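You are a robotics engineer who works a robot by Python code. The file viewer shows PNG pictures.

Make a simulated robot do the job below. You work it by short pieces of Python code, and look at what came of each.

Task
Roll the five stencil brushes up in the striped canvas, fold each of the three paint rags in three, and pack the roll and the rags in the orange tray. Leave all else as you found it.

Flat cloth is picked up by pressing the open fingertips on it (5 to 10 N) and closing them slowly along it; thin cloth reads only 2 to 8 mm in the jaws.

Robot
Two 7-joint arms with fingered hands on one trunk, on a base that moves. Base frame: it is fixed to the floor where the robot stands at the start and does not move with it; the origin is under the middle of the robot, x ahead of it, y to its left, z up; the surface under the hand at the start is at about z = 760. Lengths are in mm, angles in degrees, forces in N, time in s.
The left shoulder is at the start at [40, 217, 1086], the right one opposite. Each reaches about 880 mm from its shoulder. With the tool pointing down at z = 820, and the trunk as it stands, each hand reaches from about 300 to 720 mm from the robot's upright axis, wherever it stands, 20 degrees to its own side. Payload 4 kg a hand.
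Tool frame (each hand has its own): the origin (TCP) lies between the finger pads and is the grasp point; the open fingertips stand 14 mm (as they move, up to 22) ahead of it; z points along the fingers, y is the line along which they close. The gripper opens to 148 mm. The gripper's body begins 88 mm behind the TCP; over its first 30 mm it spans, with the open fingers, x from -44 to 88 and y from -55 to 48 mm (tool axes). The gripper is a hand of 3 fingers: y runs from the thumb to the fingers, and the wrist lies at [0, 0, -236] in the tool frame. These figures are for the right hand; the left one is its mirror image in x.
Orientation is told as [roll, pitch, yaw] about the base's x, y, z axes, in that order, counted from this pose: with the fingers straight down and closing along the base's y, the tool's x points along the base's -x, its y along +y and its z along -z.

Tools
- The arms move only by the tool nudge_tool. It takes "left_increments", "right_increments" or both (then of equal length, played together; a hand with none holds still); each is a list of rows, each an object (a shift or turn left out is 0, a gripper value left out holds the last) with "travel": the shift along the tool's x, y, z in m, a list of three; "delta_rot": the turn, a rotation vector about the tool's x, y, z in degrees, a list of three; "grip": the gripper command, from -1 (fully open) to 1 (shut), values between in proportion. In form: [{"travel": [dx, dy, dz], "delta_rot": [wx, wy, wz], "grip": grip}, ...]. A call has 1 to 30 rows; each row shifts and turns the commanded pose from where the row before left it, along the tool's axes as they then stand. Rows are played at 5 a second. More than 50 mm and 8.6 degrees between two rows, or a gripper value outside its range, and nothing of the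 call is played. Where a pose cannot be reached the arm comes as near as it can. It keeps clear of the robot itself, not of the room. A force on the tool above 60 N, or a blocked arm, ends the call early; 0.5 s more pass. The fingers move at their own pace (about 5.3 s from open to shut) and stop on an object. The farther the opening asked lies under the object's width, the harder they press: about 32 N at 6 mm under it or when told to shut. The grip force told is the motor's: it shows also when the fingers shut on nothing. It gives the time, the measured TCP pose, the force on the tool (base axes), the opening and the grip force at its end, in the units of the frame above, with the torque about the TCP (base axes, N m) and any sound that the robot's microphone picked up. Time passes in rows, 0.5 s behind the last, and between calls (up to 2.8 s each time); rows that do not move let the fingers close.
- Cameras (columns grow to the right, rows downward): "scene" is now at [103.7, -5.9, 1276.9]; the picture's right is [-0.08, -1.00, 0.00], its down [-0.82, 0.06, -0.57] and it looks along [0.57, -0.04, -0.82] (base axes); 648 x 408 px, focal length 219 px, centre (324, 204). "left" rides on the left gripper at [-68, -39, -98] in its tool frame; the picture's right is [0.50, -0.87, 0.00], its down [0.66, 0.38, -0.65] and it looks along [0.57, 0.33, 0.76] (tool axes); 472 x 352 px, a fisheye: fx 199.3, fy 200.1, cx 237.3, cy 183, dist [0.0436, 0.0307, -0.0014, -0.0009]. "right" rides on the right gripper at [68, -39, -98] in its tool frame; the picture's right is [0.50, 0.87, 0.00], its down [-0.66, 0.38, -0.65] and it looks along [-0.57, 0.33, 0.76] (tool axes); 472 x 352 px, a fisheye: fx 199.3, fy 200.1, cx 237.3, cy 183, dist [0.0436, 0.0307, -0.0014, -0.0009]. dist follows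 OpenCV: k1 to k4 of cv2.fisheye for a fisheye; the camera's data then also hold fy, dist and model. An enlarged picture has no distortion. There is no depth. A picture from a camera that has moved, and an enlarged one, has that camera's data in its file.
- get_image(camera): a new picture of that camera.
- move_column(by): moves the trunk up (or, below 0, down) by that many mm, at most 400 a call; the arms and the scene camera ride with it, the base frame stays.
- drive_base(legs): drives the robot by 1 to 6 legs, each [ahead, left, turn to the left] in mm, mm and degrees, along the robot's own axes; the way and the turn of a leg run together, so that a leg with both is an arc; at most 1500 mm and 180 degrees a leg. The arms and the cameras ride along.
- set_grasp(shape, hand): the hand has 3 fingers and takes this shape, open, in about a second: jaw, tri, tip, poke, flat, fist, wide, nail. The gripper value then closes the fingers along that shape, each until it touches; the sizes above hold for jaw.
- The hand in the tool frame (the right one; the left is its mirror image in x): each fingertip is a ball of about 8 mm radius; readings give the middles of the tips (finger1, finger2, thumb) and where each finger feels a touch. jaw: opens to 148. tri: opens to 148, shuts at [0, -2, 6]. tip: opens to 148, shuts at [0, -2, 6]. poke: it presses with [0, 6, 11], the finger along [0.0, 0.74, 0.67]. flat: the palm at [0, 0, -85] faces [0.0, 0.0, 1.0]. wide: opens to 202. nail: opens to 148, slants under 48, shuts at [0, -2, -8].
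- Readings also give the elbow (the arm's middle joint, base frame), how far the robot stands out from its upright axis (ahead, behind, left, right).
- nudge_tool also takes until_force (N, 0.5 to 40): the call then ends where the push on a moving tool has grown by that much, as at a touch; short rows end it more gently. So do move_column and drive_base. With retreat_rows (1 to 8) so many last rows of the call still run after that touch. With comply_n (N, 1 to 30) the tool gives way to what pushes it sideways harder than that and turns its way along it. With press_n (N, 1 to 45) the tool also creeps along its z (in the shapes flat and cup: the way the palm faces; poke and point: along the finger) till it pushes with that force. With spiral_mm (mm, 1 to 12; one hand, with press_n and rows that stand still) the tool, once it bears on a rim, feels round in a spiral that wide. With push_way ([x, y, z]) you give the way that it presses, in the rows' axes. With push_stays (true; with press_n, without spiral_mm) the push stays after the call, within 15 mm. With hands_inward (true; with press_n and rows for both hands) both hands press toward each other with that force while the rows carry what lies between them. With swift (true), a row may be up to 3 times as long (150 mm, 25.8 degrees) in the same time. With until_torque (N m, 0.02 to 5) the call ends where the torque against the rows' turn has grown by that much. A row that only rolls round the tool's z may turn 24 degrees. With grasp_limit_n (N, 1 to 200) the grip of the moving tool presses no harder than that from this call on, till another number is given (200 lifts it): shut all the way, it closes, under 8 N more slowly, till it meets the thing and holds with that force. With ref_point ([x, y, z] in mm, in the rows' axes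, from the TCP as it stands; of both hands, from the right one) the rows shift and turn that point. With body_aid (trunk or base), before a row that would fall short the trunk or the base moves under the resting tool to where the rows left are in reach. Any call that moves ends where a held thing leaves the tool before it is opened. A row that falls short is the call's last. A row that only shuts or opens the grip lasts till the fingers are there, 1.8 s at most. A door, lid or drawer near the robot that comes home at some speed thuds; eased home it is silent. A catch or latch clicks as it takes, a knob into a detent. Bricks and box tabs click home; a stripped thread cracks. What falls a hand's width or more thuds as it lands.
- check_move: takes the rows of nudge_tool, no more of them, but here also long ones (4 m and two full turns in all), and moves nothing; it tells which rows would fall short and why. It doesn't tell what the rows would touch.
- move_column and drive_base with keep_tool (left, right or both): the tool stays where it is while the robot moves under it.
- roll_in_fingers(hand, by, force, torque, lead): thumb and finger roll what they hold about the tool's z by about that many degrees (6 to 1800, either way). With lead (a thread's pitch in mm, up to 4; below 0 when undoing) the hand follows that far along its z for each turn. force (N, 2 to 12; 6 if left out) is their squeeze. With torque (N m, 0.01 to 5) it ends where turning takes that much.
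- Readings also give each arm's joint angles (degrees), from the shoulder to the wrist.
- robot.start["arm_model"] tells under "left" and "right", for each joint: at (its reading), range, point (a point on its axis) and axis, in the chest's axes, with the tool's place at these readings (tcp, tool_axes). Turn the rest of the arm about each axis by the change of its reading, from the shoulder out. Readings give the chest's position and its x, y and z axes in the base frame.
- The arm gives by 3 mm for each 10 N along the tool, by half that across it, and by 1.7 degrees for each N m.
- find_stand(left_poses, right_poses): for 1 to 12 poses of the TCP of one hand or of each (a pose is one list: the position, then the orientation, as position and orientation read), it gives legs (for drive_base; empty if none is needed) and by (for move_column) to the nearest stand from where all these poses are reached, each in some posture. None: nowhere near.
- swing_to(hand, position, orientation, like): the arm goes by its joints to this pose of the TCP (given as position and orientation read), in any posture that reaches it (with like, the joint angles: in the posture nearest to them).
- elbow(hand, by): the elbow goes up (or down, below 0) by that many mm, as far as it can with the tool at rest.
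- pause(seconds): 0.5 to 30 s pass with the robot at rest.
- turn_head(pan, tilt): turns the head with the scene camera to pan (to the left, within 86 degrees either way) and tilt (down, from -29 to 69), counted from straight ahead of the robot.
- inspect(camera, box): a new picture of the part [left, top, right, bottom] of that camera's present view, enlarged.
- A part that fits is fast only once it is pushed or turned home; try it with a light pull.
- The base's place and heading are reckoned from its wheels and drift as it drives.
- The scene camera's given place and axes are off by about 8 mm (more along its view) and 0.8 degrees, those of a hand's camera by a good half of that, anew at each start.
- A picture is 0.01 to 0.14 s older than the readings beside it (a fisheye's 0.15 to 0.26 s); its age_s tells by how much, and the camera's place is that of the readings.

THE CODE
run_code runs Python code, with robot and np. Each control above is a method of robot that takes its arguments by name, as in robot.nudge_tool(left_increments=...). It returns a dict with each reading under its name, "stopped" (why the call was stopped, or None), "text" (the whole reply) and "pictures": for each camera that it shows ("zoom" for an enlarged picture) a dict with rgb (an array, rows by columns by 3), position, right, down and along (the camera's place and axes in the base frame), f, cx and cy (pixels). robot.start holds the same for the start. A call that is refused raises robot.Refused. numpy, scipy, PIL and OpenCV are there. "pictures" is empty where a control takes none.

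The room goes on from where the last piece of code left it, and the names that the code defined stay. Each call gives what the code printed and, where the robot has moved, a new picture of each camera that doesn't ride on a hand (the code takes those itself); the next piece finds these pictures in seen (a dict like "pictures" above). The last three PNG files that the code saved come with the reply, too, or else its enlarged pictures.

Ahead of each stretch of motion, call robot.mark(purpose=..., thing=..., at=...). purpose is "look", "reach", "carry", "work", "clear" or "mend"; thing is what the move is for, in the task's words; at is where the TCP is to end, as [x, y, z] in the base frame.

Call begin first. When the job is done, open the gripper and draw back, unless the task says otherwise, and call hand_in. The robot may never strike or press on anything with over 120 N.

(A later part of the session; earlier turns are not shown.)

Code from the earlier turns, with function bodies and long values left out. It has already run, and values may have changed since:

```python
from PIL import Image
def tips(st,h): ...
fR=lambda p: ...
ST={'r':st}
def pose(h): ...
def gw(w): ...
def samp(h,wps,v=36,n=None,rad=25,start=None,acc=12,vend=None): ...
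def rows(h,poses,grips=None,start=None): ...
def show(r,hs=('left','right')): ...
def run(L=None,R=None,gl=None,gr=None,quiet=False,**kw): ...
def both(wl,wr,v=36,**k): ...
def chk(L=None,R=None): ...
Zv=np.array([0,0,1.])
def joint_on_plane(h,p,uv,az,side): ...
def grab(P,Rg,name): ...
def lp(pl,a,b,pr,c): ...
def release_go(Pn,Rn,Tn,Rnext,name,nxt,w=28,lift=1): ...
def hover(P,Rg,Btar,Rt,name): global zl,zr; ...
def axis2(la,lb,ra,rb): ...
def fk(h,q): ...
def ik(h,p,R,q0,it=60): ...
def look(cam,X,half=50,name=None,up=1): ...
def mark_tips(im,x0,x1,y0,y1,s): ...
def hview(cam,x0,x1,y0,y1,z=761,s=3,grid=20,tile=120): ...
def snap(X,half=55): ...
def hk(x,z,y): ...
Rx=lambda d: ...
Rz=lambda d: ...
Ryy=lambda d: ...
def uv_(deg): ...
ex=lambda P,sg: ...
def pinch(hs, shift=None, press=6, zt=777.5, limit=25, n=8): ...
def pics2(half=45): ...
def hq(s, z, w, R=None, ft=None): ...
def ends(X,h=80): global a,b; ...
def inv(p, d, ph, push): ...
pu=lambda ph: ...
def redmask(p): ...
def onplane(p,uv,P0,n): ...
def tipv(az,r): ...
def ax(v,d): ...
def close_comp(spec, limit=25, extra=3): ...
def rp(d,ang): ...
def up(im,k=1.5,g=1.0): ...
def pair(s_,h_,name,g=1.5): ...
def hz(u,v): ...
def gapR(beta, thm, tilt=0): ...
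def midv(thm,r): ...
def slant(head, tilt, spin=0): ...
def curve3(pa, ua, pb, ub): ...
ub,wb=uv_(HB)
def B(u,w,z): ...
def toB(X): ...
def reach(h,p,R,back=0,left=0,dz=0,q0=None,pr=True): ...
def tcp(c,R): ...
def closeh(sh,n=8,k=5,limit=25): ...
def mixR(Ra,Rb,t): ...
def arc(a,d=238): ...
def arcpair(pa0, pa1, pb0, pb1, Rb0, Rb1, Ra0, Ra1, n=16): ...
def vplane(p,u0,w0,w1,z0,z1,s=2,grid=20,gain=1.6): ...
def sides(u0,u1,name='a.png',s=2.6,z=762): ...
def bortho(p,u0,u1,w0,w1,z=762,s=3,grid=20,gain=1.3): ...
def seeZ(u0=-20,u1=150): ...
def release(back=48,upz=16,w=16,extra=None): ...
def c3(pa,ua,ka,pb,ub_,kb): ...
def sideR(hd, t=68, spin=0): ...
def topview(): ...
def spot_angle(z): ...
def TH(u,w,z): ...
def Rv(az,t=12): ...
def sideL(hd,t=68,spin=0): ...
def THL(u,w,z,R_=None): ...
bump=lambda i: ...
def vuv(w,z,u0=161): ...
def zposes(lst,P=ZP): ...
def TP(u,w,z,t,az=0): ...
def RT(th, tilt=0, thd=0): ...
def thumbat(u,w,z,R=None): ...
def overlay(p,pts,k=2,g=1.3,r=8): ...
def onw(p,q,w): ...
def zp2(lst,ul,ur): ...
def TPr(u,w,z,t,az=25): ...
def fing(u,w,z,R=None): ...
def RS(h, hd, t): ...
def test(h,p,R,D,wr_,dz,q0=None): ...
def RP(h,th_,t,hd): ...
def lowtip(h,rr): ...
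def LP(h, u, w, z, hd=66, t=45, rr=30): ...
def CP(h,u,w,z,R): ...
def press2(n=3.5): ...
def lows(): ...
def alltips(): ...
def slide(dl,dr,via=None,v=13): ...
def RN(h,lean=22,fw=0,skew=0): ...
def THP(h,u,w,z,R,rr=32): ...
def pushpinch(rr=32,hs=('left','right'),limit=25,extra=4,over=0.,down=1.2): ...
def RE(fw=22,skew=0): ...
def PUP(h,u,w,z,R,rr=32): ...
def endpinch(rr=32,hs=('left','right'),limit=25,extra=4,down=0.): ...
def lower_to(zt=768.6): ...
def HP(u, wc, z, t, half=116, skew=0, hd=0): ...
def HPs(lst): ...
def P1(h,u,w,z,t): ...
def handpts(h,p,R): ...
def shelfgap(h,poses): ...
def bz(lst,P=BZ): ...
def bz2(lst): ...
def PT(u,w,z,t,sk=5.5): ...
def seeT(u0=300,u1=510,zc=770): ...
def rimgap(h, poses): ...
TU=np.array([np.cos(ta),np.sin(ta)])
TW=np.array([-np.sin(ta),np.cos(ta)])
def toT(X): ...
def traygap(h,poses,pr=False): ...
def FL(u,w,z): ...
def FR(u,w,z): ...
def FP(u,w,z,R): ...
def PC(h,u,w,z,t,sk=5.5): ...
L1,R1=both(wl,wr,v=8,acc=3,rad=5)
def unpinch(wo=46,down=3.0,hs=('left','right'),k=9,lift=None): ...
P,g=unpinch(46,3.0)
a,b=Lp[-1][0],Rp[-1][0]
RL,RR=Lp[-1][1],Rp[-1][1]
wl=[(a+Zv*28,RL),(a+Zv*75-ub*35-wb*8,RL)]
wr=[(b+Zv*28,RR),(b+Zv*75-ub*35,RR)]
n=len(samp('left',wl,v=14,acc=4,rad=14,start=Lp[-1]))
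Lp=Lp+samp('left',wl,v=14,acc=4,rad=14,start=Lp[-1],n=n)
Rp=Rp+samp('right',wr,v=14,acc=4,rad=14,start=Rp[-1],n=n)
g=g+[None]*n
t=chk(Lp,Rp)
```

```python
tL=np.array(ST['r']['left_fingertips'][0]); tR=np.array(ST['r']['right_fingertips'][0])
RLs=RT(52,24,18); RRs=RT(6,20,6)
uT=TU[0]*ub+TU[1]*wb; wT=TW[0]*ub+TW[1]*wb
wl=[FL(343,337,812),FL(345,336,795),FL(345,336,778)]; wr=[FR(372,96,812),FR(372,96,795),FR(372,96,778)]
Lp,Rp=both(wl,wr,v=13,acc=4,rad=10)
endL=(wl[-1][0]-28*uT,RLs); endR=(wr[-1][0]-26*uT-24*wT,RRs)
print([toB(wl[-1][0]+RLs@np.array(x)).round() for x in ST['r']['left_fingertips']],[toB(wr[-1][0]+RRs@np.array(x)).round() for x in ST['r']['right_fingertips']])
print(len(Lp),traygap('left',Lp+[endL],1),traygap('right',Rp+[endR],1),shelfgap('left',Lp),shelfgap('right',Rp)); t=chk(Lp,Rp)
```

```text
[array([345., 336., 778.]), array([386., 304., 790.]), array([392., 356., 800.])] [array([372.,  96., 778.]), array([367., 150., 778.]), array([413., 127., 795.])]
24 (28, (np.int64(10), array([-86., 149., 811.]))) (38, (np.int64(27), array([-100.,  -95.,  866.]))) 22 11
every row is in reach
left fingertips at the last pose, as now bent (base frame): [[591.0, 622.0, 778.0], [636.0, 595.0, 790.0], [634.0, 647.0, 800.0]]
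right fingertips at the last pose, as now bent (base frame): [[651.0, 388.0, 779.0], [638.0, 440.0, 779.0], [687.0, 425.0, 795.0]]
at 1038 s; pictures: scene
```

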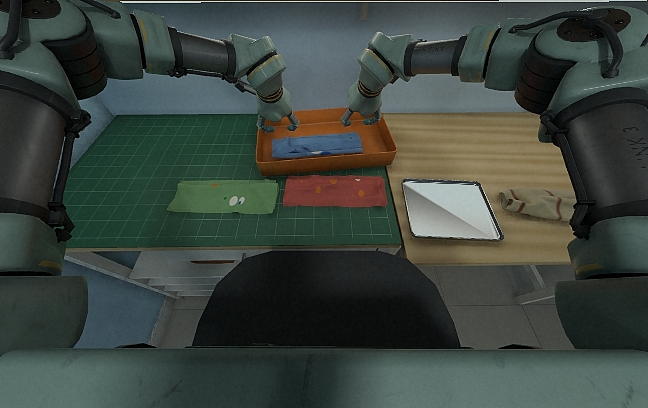

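```python
robot.mark(purpose='work',thing='blue paint rag',at=[float(x) for x in endR[0]])
Lp,Rp=both(wl,wr,v=16,acc=4,rad=10)
r=run(Lp,Rp); alltips()
pL,RL=pose('left'); pR,RR=pose('right')
zl_=tips(ST['r'],'left')[0][2]; zr_=tips(ST['r'],'right')[:2,2].mean()
a=pL+Zv*(777.0-zl_); b=pR+Zv*(774.3-zr_)
Lp,Rp=both([(a,RL),(a-27*uT+3*wT,RL)],[(b,RR),(b-25*uT-24*wT,RR)],v=5,acc=2,rad=1.5)
r=run(Lp,Rp); alltips()
zs2,zl,zr=seeT(250,460,767)
```

```text
left [617.2, 619.9, 794.7] [-20.3, 13.0, 147.9] F [-0.7, -0.6, -0.6] w 45.8 gf 0.1 tips [[-27.6, 14.8, 5.7], [26.3, 14.8, 6.2], [-0.1, -31.7, 6.0]]
right [657.8, 417.7, 789.6] [-20.3, 0.3, 104.5] F [0.0, -1.4, 0.4] w 45.8 gf 0.0 tips [[26.7, 16.3, 6.4], [-27.1, 15.6, 6.2], [-0.3, -30.8, 5.8]]
 t 1043.1 stopped None {"left joints allow a turn about the tool's z of": [260.0, -100.0], "right joints allow a turn about the tool's z of": [150.0, -190.0]}
left [[346.0, 337.0, 778.0], [386.0, 303.0, 790.0], [392.0, 355.0, 800.0]]
right [[373.0, 96.0, 778.0], [368.0, 150.0, 778.0], [414.0, 128.0, 795.0]]
left [589.8, 616.3, 794.2] [-20.3, 13.0, 147.9] F [-0.1, -1.2, -1.4] w 45.2 gf 0.2 tips [[-27.6, 14.8, 5.7], [26.3, 14.8, 6.2], [-0.1, -31.7, 6.0]]
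right [639.9, 388.0, 786.8] [-20.3, 0.3, 104.5] F [0.5, -0.1, 3.0] w 45.6 gf 0.0 tips [[26.7, 16.3, 6.4], [-27.1, 15.6, 6.2], [-0.3, -30.8, 5.8]]
 t 1045.7 stopped None {"left joints allow a turn about the tool's z of": [270.0, -100.0], "right joints allow a turn about the tool's z of": [170.0, -200.0]}
left [[318.0, 338.0, 778.0], [358.0, 304.0, 789.0], [364.0, 356.0, 799.0]]
right [[351.0, 70.0, 775.0], [346.0, 123.0, 775.0], [392.0, 101.0, 792.0]]
at 1046 s; pictures: scene, c.png, a.png, b.png
```

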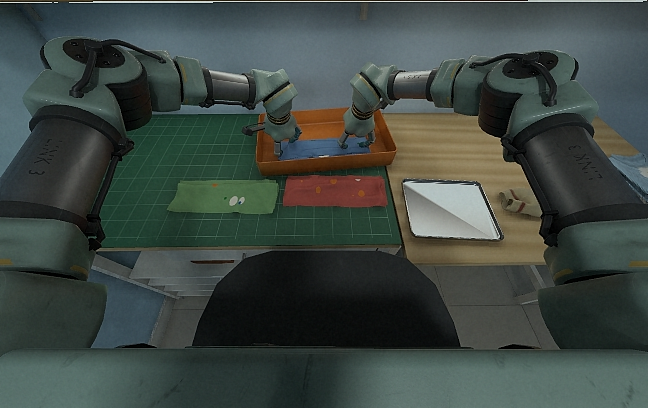

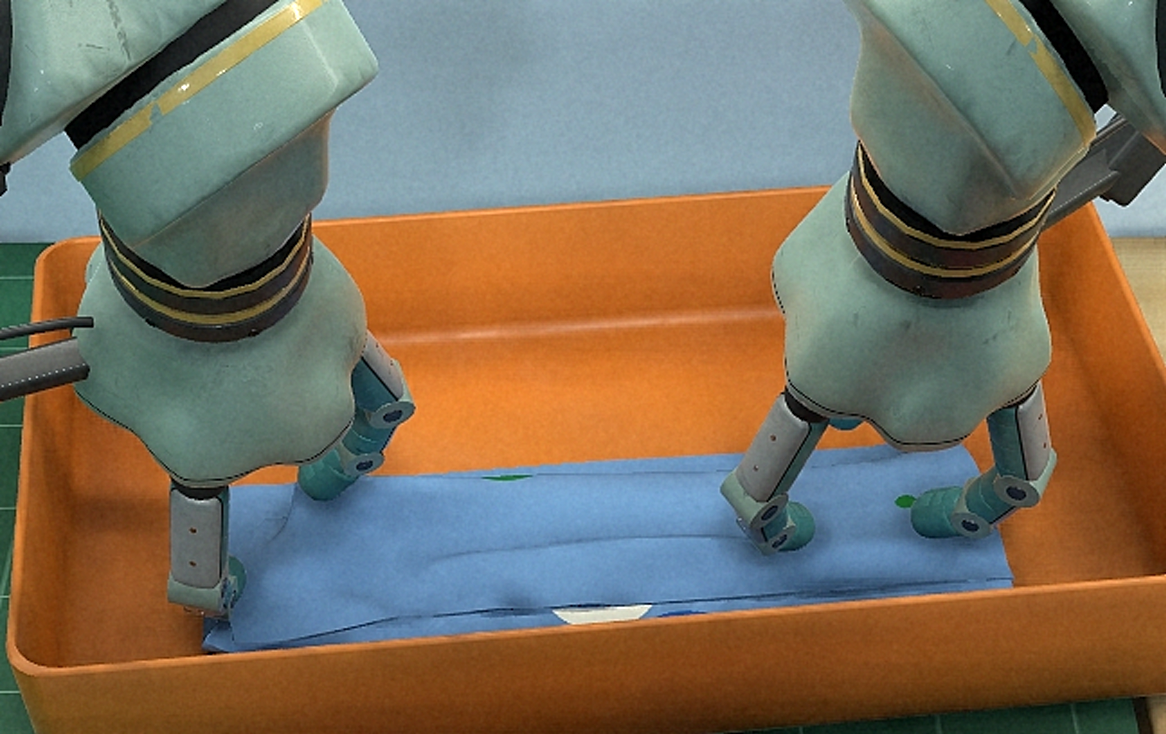

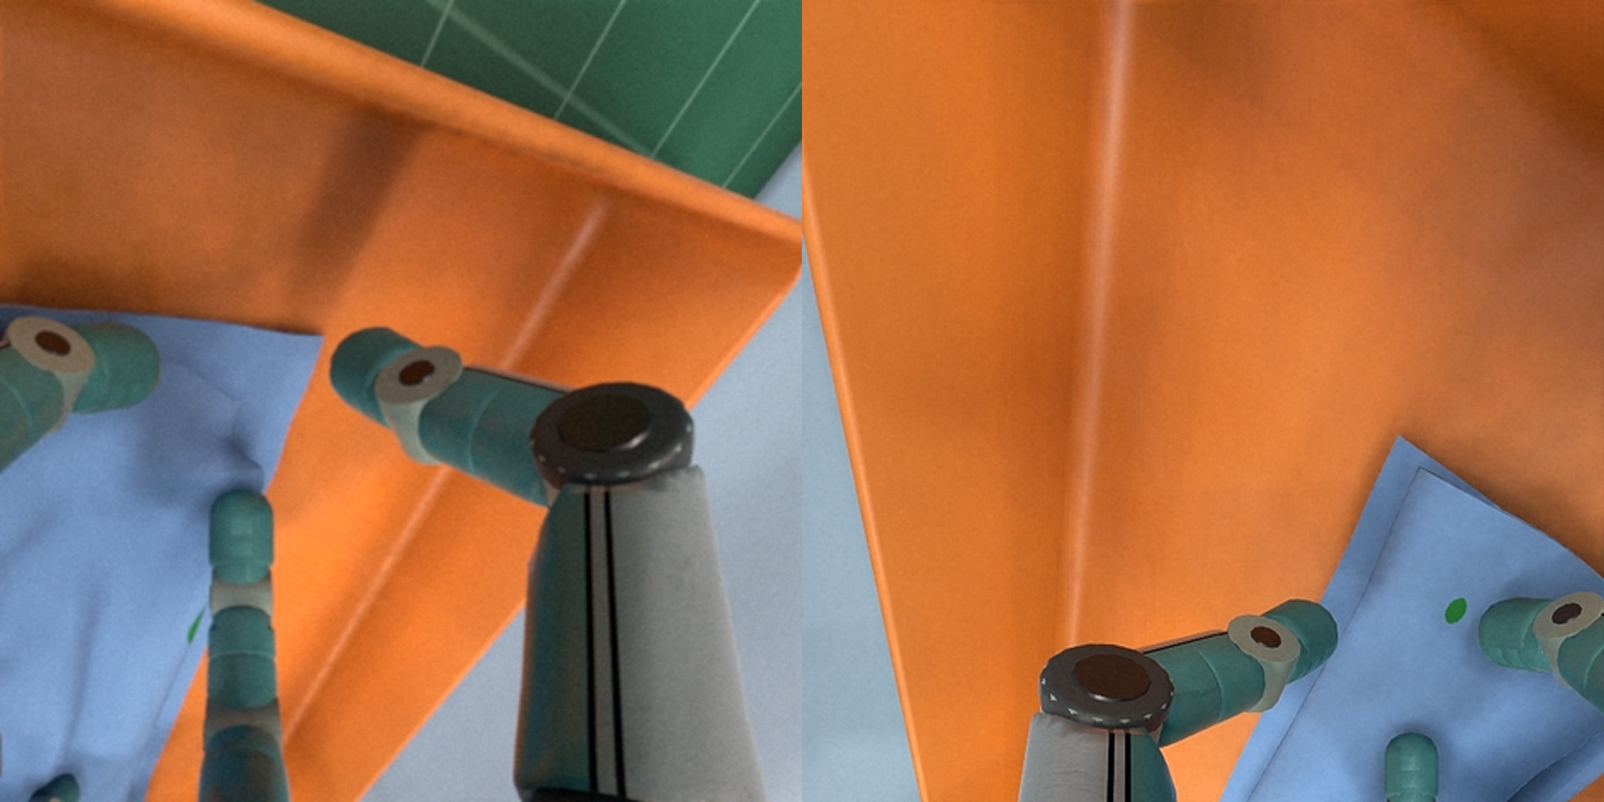

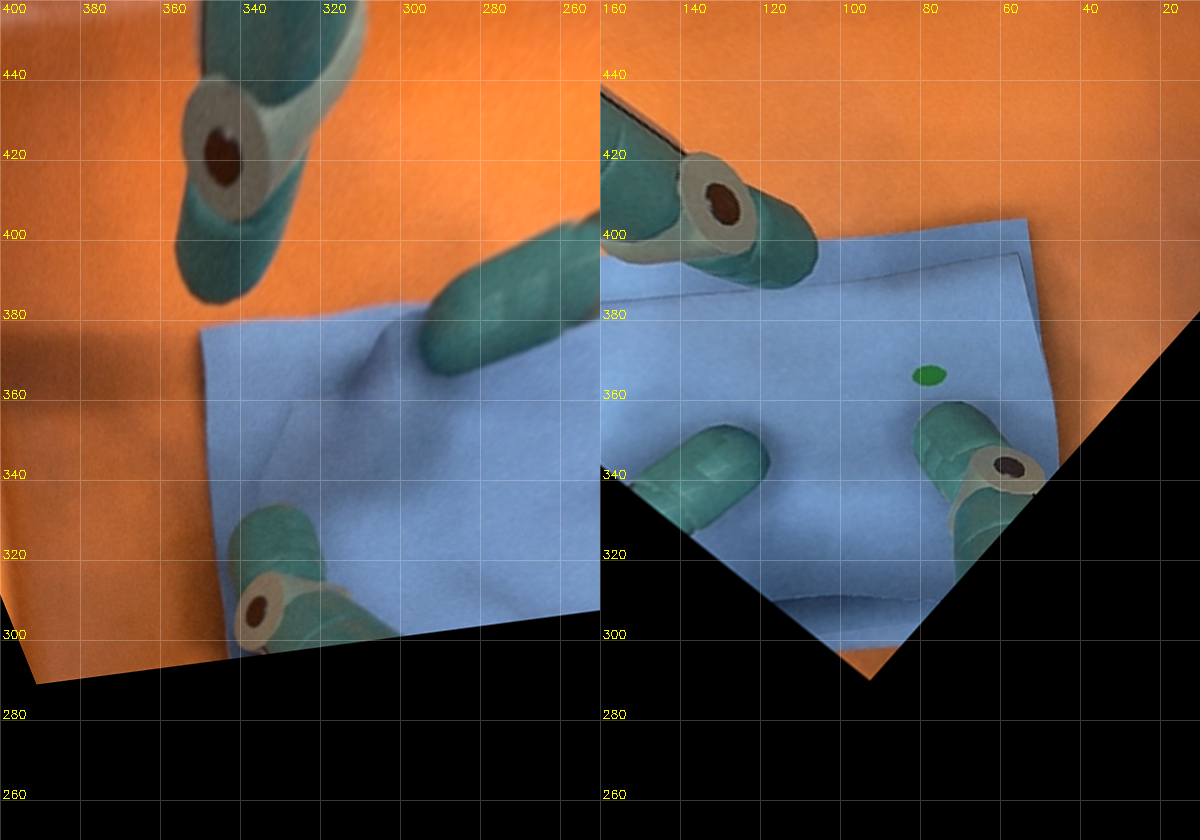

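```python
zs=look('scene',B(168,165,765),38)
Image.fromarray(bortho(zs,80,260,-10,340,z=765,s=4.3,grid=10,gain=1.8)).save('a.png')
zg=look('scene',B(150,475,765),42)
Image.fromarray(bortho(zg,60,240,300,650,z=765,s=4.3,grid=10,gain=1.8)).save('b.png')
```

```text
at 1046 s; pictures: a.png, b.png
```

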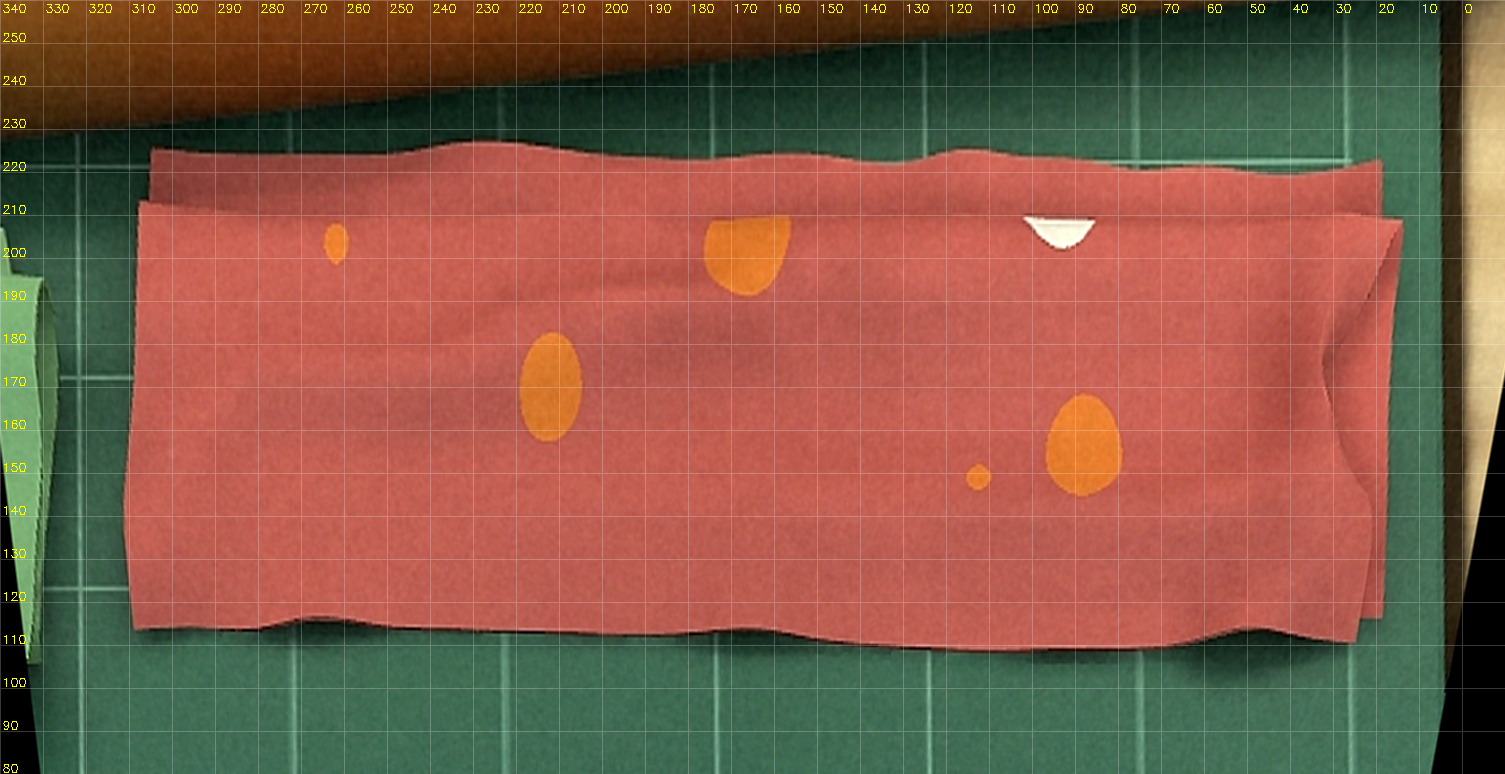

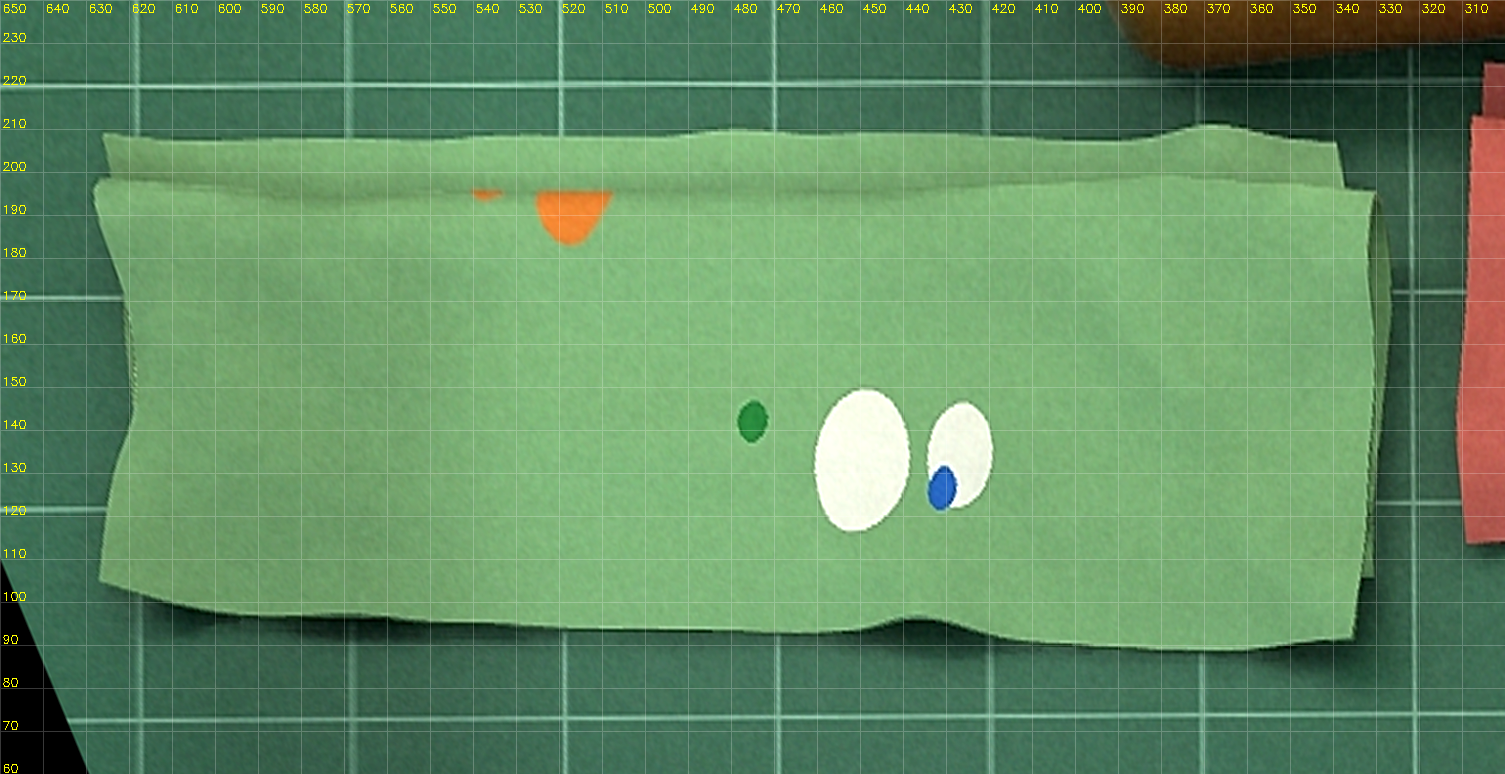

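```python
def HS(u,z,t,spin=0,half=108,sk=5,wc=196):
    out=[]
    for h,sg in (('left',1),('right',-1)):
        R=RT(sk+sg*spin,t,sk); s_=np.radians(sk)
        out.append((B(u-sg*half*np.sin(s_),wc+sg*half*np.cos(s_),z)-6*R[:,2],R))
    return out
def HSs(lst,**k):
    P=[HS(*x,**k) for x in lst]; return [p[0] for p in P],[p[1] for p in P]
qs={'left':[130,31,-106,126,-143,95,71],'right':[126,30,-101,125,-146,99,68]}
for tt,sp in ((66,20),(72,18),(78,10)):
    lst=[(170,1115,55,0),(250,1105,tt-5,sp*.7),(280,1085,tt,sp),(315,1048,tt,sp),(345,1045,tt,sp),(385,1043,tt,sp)]
    wl,wr=HSs(lst)
    print(tt,sp,[shelfgap('left',[x]) for x in wl],[shelfgap('right',[x]) for x in wr])
    for dz in (0,-80,-150):
        q=qs['right']; e=[]
        for y in wr:
            q,ep,er=reach('right',*y,dz=dz,q0=q,pr=False); e.append((round(ep),round(er),int(q[2]),int(q[4])))
        print('  dz',dz,e)
```

```text
66 20 [127, 55, 34, 22, 22, 15] [108, 36, 16, 19, 16, 10]
  dz 0 [(0, 0, -98, -142), (0, 0, -98, -154), (0, 0, -113, -160), (1, 0, -137, -160), (0, 0, -137, -159), (0, 0, -136, -156)]
  dz -80 [(0, 0, -92, -131), (0, 0, -93, -143), (0, 0, -94, -154), (0, 0, -95, -158), (0, 0, -95, -157), (0, 0, -94, -155)]
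  dz -150 [(0, 0, -90, -125), (0, 0, -90, -136), (0, 0, -90, -146), (0, 0, -91, -149), (0, 0, -91, -149), (0, 0, -90, -147)]
72 18 [127, 55, 39, 29, 24, 24] [108, 40, 20, 21, 24, 23]
  dz 0 [(0, 0, -98, -142), (0, 0, -110, -160), (5, 3, -139, -160), (8, 5, -141, -160), (7, 5, -141, -160), (5, 3, -139, -160)]
  dz -80 [(0, 0, -92, -131), (0, 0, -94, -152), (0, 0, -102, -160), (0, 0, -120, -160), (0, 0, -119, -159), (0, 0, -119, -157)]
  dz -150 [(0, 0, -90, -125), (0, 0, -90, -144), (0, 0, -90, -154), (0, 0, -92, -158), (0, 0, -91, -158), (0, 0, -91, -156)]
78 10 [127, 56, 43, 34, 25, 27] [108, 40, 24, 23, 25, 27]
  dz 0 [(0, 0, -98, -142), (5, 3, -138, -160), (13, 8, -143, -160), (16, 10, -143, -160), (15, 10, -143, -160), (13, 8, -143, -160)]
  dz -80 [(0, 0, -92, -131), (0, 0, -98, -160), (3, 2, -137, -160), (7, 4, -140, -160), (6, 4, -139, -160), (4, 3, -138, -160)]
  dz -150 [(0, 0, -90, -125), (0, 0, -91, -151), (0, 0, -97, -160), (0, 0, -114, -160), (0, 0, -114, -160), (0, 0, -113, -158)]
at 1046 s; pictures: none, as the robot has not moved
```

```python
THING='red paint rag'
pL,RL=pose('left'); pR,RR=pose('right')
RP22=RT(0,22,0); RP33=RT(0,33,0)
hl_=FP(136,280,912,RP22); hr_=FP(134,53,912,RP22)
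wl=[(pL+Zv*26,RL),FP(300,305,848,mixR(RL,RT(10,36,5),.6)),FP(225,292,885,RP33),hl_]
wr=[(pR+Zv*26,RR),FP(322,92,850,RT(4,34,4)),FP(240,70,885,RP33),hr_]
Lp,Rp=both(wl,wr,v=24,acc=5,rad=22)
print(len(Lp),traygap('left',Lp,1),traygap('right',Rp,1),shelfgap('left',Lp),shelfgap('right',Rp)); t=chk(Lp,Rp)
robot.mark(purpose='reach',thing=THING,at=[float(x) for x in hl_[0]-100*Zv])
if 'every row' in t and min(traygap('left',Lp),traygap('right',Rp))>8 and min(shelfgap('left',Lp),shelfgap('right',Rp))>10:
    r=run(Lp,Rp); alltips()
    zs=look('scene',B(340,200,770),36)
    Image.fromarray(up(zs['rgb'],1.8,1.7)).save('c.png')
    a=look('left',B(330,260,770),90); b=look('right',B(350,120,770),90)
    Image.fromarray(np.hstack([up(a['rgb'],1.6,1.4),up(b['rgb'],1.6,1.4)])).save('a.png')
```

```text
21 (24, (np.int64(10), array([-95., 156., 846.]))) (38, (np.int64(27), array([-98., -95., 865.]))) 45 38
every row is in reach
left fingertips at the last pose, as now bent (base frame): [[388.0, 562.0, 912.0], [396.0, 509.0, 912.0], [434.0, 542.0, 929.0]]
right fingertips at the last pose, as now bent (base frame): [[425.0, 284.0, 911.0], [417.0, 337.0, 911.0], [464.0, 316.0, 929.0]]
left [402.6, 536.8, 923.2] [-22.2, 0.0, 98.3] F [0.0, -0.5, -1.9] w 45.2 gf 0.1 tips [[-27.6, 14.8, 5.7], [26.3, 14.8, 6.2], [-0.1, -31.7, 6.0]]
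right [433.6, 312.1, 922.6] [-21.7, -0.1, 98.2] F [0.8, -1.4, 0.4] w 45.2 gf 0.0 tips [[26.7, 16.3, 6.4], [-27.3, 14.9, 5.6], [-0.3, -30.8, 5.8]]
 t 1050.8 stopped None {"left joints allow a turn about the tool's z of": [260.0, -130.0], "right joints allow a turn about the tool's z of": [140.0, -250.0]}
left [[136.0, 307.0, 912.0], [136.0, 253.0, 912.0], [179.0, 279.0, 930.0]]
right [[133.0, 26.0, 911.0], [134.0, 80.0, 912.0], [177.0, 53.0, 929.0]]
at 1051 s; pictures: scene, c.png, a.png
```

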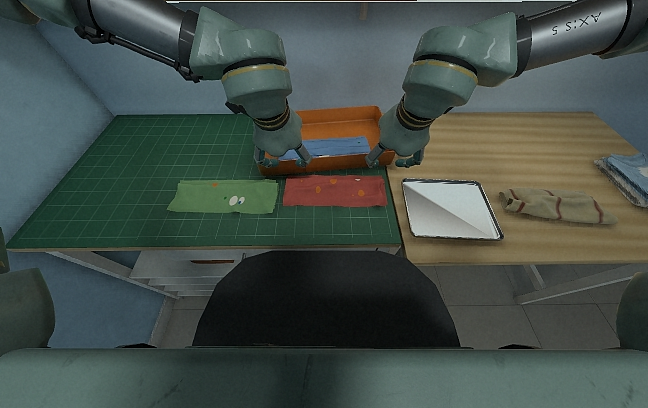

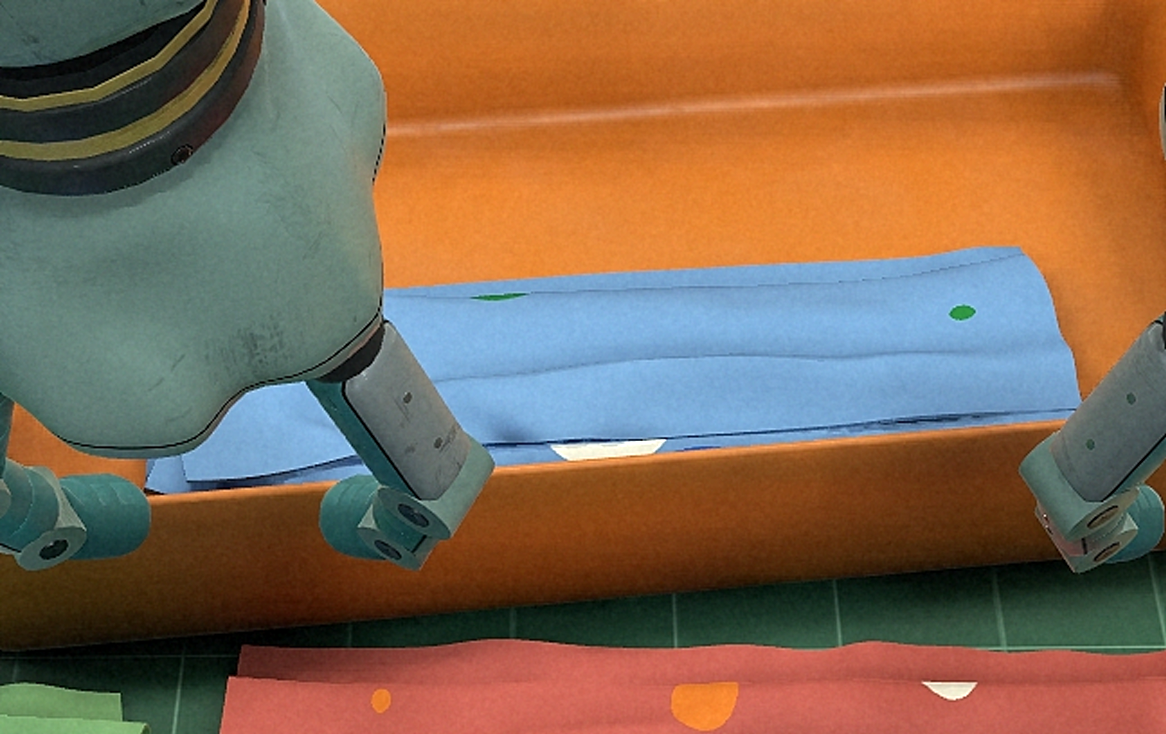

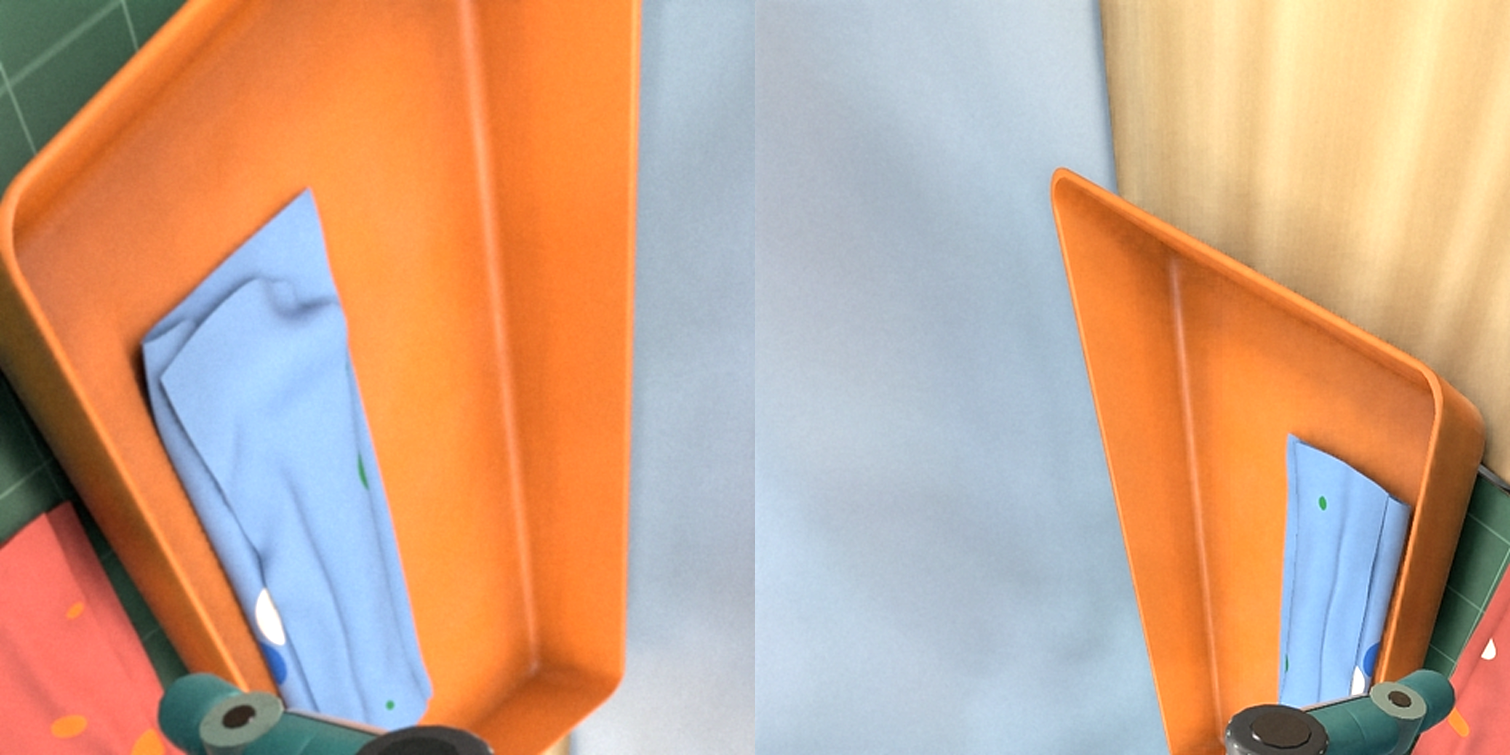

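```python
Image.fromarray(np.hstack([bortho(a,250,430,190,380,z=769,s=4,gain=1.3),bortho(b,250,430,20,210,z=769,s=4,gain=1.3)])).save('c.png')
robot.mark(purpose='reach',thing=THING,at=[float(x) for x in pose('left')[0]-100*Zv])
r=robot.move_column(by=-100); ST['r']=r; show(r); alltips(); print(r['chest position'])
zl=look('left',B(135,280,768),85); zr=look('right',B(135,53,768),85)
Image.fromarray(np.hstack([overlay(zl,[np.r_[x[:2],767] for x in tips(ST['r'],'left')],k=1.7,g=1.3,r=6),overlay(zr,[np.r_[x[:2],767] for x in tips(ST['r'],'right')],k=1.7,g=1.3,r=6)])).save('a.png')
Image.fromarray(np.hstack([bortho(zl,80,220,220,340,z=766,s=6,grid=10,gain=1.4),bortho(zr,80,220,-10,110,z=766,s=6,grid=10,gain=1.4)])).save('b.png')
```

```text
left [403.0, 536.8, 823.4] [-22.2, 0.0, 98.3] F [-0.6, -0.3, -1.5] w 45.2 gf 0.2 tips [[-27.6, 14.8, 5.7], [26.3, 14.8, 6.2], [-0.1, -31.7, 6.0]]
right [432.9, 311.4, 823.7] [-21.8, -0.1, 98.2] F [0.5, -0.8, 0.1] w 45.2 gf 0.0 tips [[26.7, 16.3, 6.4], [-27.3, 14.9, 5.6], [-0.3, -30.8, 5.8]]
 t 1052.7 stopped None 
left [[137.0, 307.0, 813.0], [137.0, 253.0, 812.0], [180.0, 279.0, 830.0]]
right [[132.0, 25.0, 812.0], [133.0, 79.0, 813.0], [176.0, 52.0, 830.0]]
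[-48.8, 386.3, 985.3]
at 1053 s; pictures: scene, c.png, a.png, b.png
```

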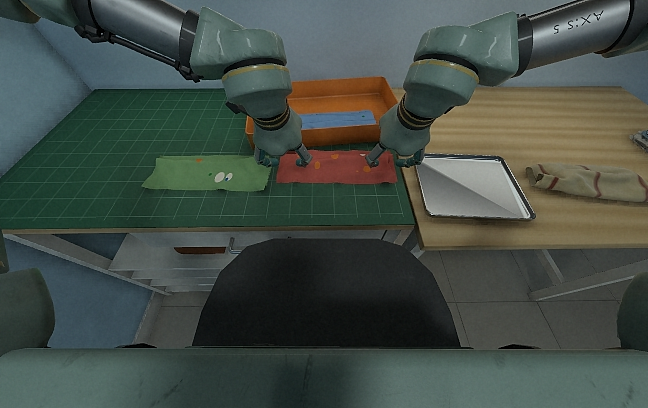

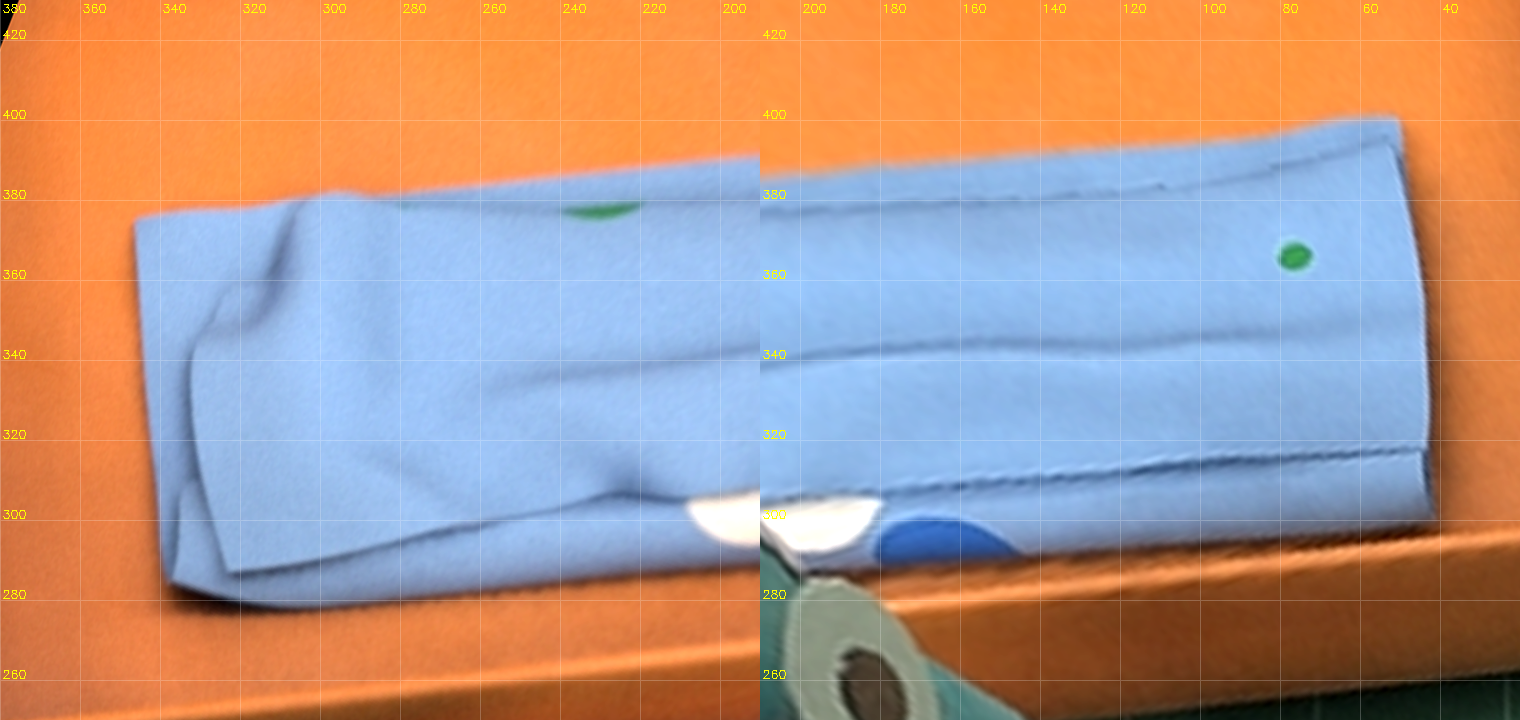

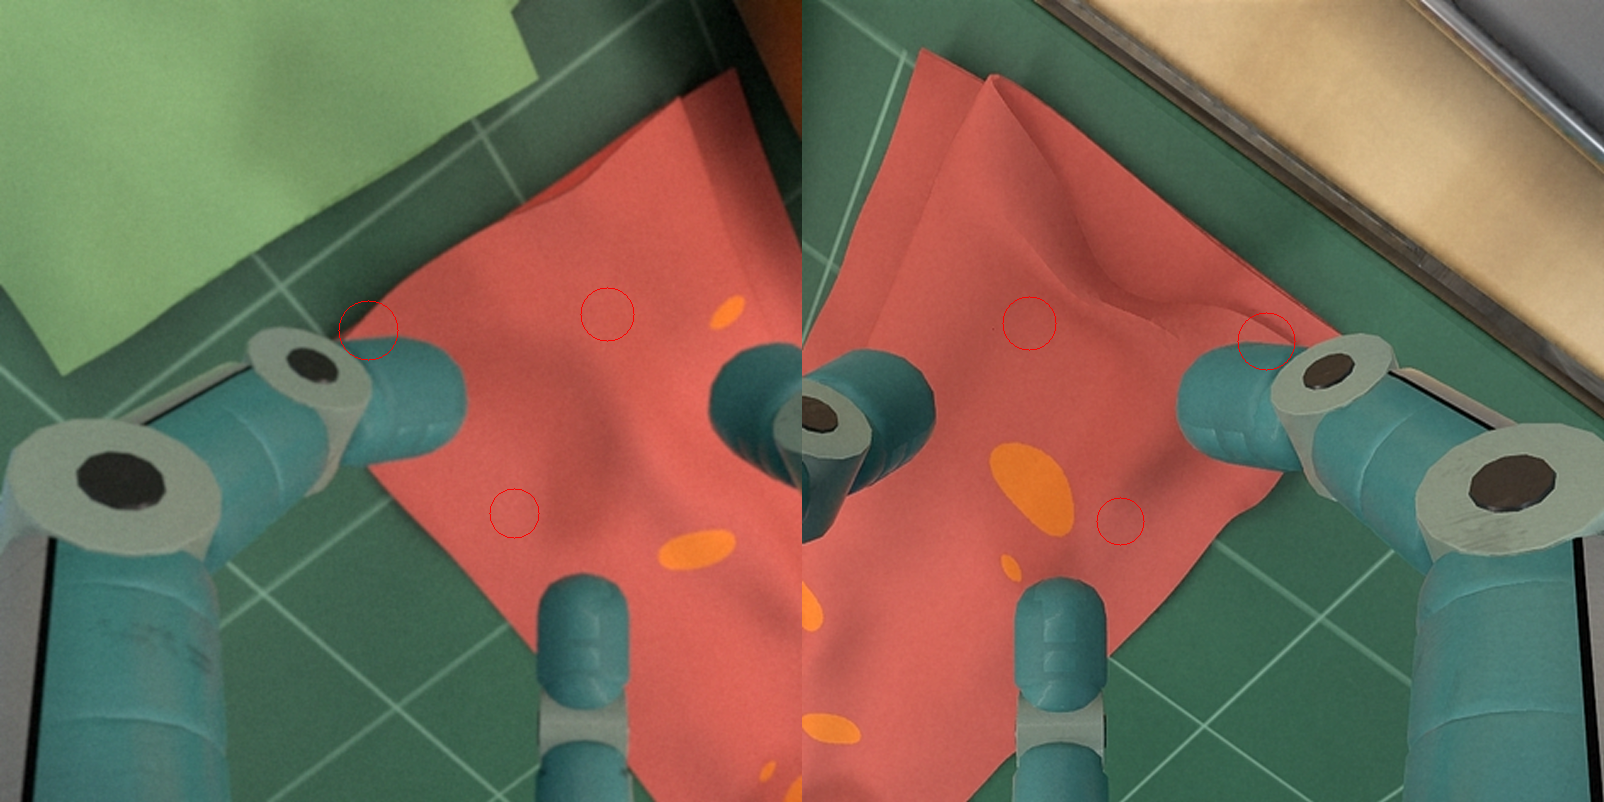

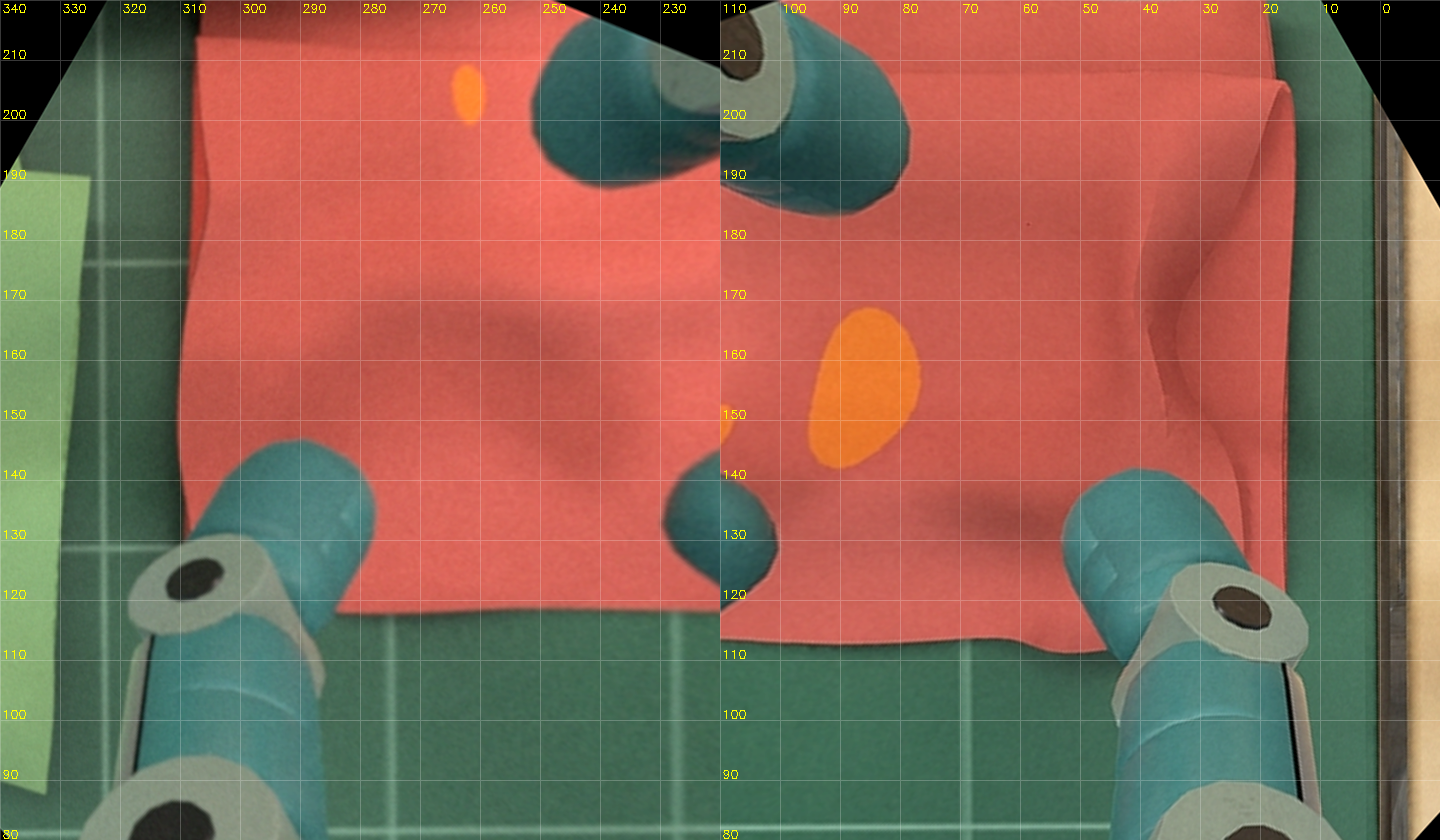

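```python
def midtip(h): return tips(ST['r'],h)[:2].mean(0)
def tomid(h,u,w,z):
    p,R=pose(h); return (p+B(u,w,z)-midtip(h),R)
wl=[tomid('left',141,277,790),tomid('left',141,277,774),tomid('left',120,277,773.6),tomid('left',108,277,770.5)]
wr=[tomid('right',137,55,790),tomid('right',137,55,774),tomid('right',117,55,773.6),tomid('right',104,55,770.5)]
L1,R1=both(wl[:2],wr[:2],v=10,acc=3,rad=5)
n=len(samp('left',wl[2:],v=6,acc=2.5,rad=4,start=L1[-1]))
Lp=L1+samp('left',wl[2:],v=6,acc=2.5,rad=4,start=L1[-1],n=n); Rp=R1+samp('right',wr[2:],v=6,acc=2.5,rad=4,start=R1[-1],n=n)
t=chk(Lp,Rp)
robot.mark(purpose='work',thing=THING,at=[float(x) for x in wl[-1][0]])
def seeM(uc,wl_,wr_,z=765):
    zl=look('left',B(uc+20,wl_,768),95); zr=look('right',B(uc+20,wr_,768),95)
    Image.fromarray(np.hstack([up(zl['rgb'],1.7,1.3),up(zr['rgb'],1.7,1.3)])).save('a.png')
    zs=look('scene',B(uc+20,(wl_+wr_)/2,780),52)
    Image.fromarray(up(zs['rgb'],2,1.7)).save('c.png')
    return zs,zl,zr
if 'every row' in t:
    r=run(Lp,Rp); alltips(); zs2,zl,zr=seeM(108,277,55)
```

```text
every row is in reach
left fingertips at the last pose, as now bent (base frame): [[360.0, 555.0, 770.0], [368.0, 501.0, 771.0], [406.0, 534.0, 788.0]]
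right fingertips at the last pose, as now bent (base frame): [[396.0, 282.0, 769.0], [390.0, 336.0, 770.0], [436.0, 315.0, 787.0]]
left [375.0, 529.7, 781.8] [-22.2, 0.0, 98.3] F [1.4, -0.5, 0.6] w 45.6 gf 0.0 tips [[-27.2, 14.2, 5.9], [27.2, 14.4, 5.8], [-0.1, -31.7, 6.0]]
right [404.7, 309.8, 781.2] [-21.8, -0.1, 98.2] F [1.6, -2.2, 2.0] w 45.2 gf 0.0 tips [[27.1, 13.5, 5.6], [-26.4, 14.0, 6.2], [-0.3, -30.8, 5.8]]
 t 1056.4 stopped None {"left joints allow a turn about the tool's z of": [280.0, -120.0], "right joints allow a turn about the tool's z of": [130.0, -270.0]}
left [[108.0, 304.0, 771.0], [108.0, 249.0, 771.0], [151.0, 276.0, 788.0]]
right [[106.0, 27.0, 771.0], [106.0, 81.0, 770.0], [148.0, 55.0, 787.0]]
at 1056 s; pictures: scene, a.png, c.png
```

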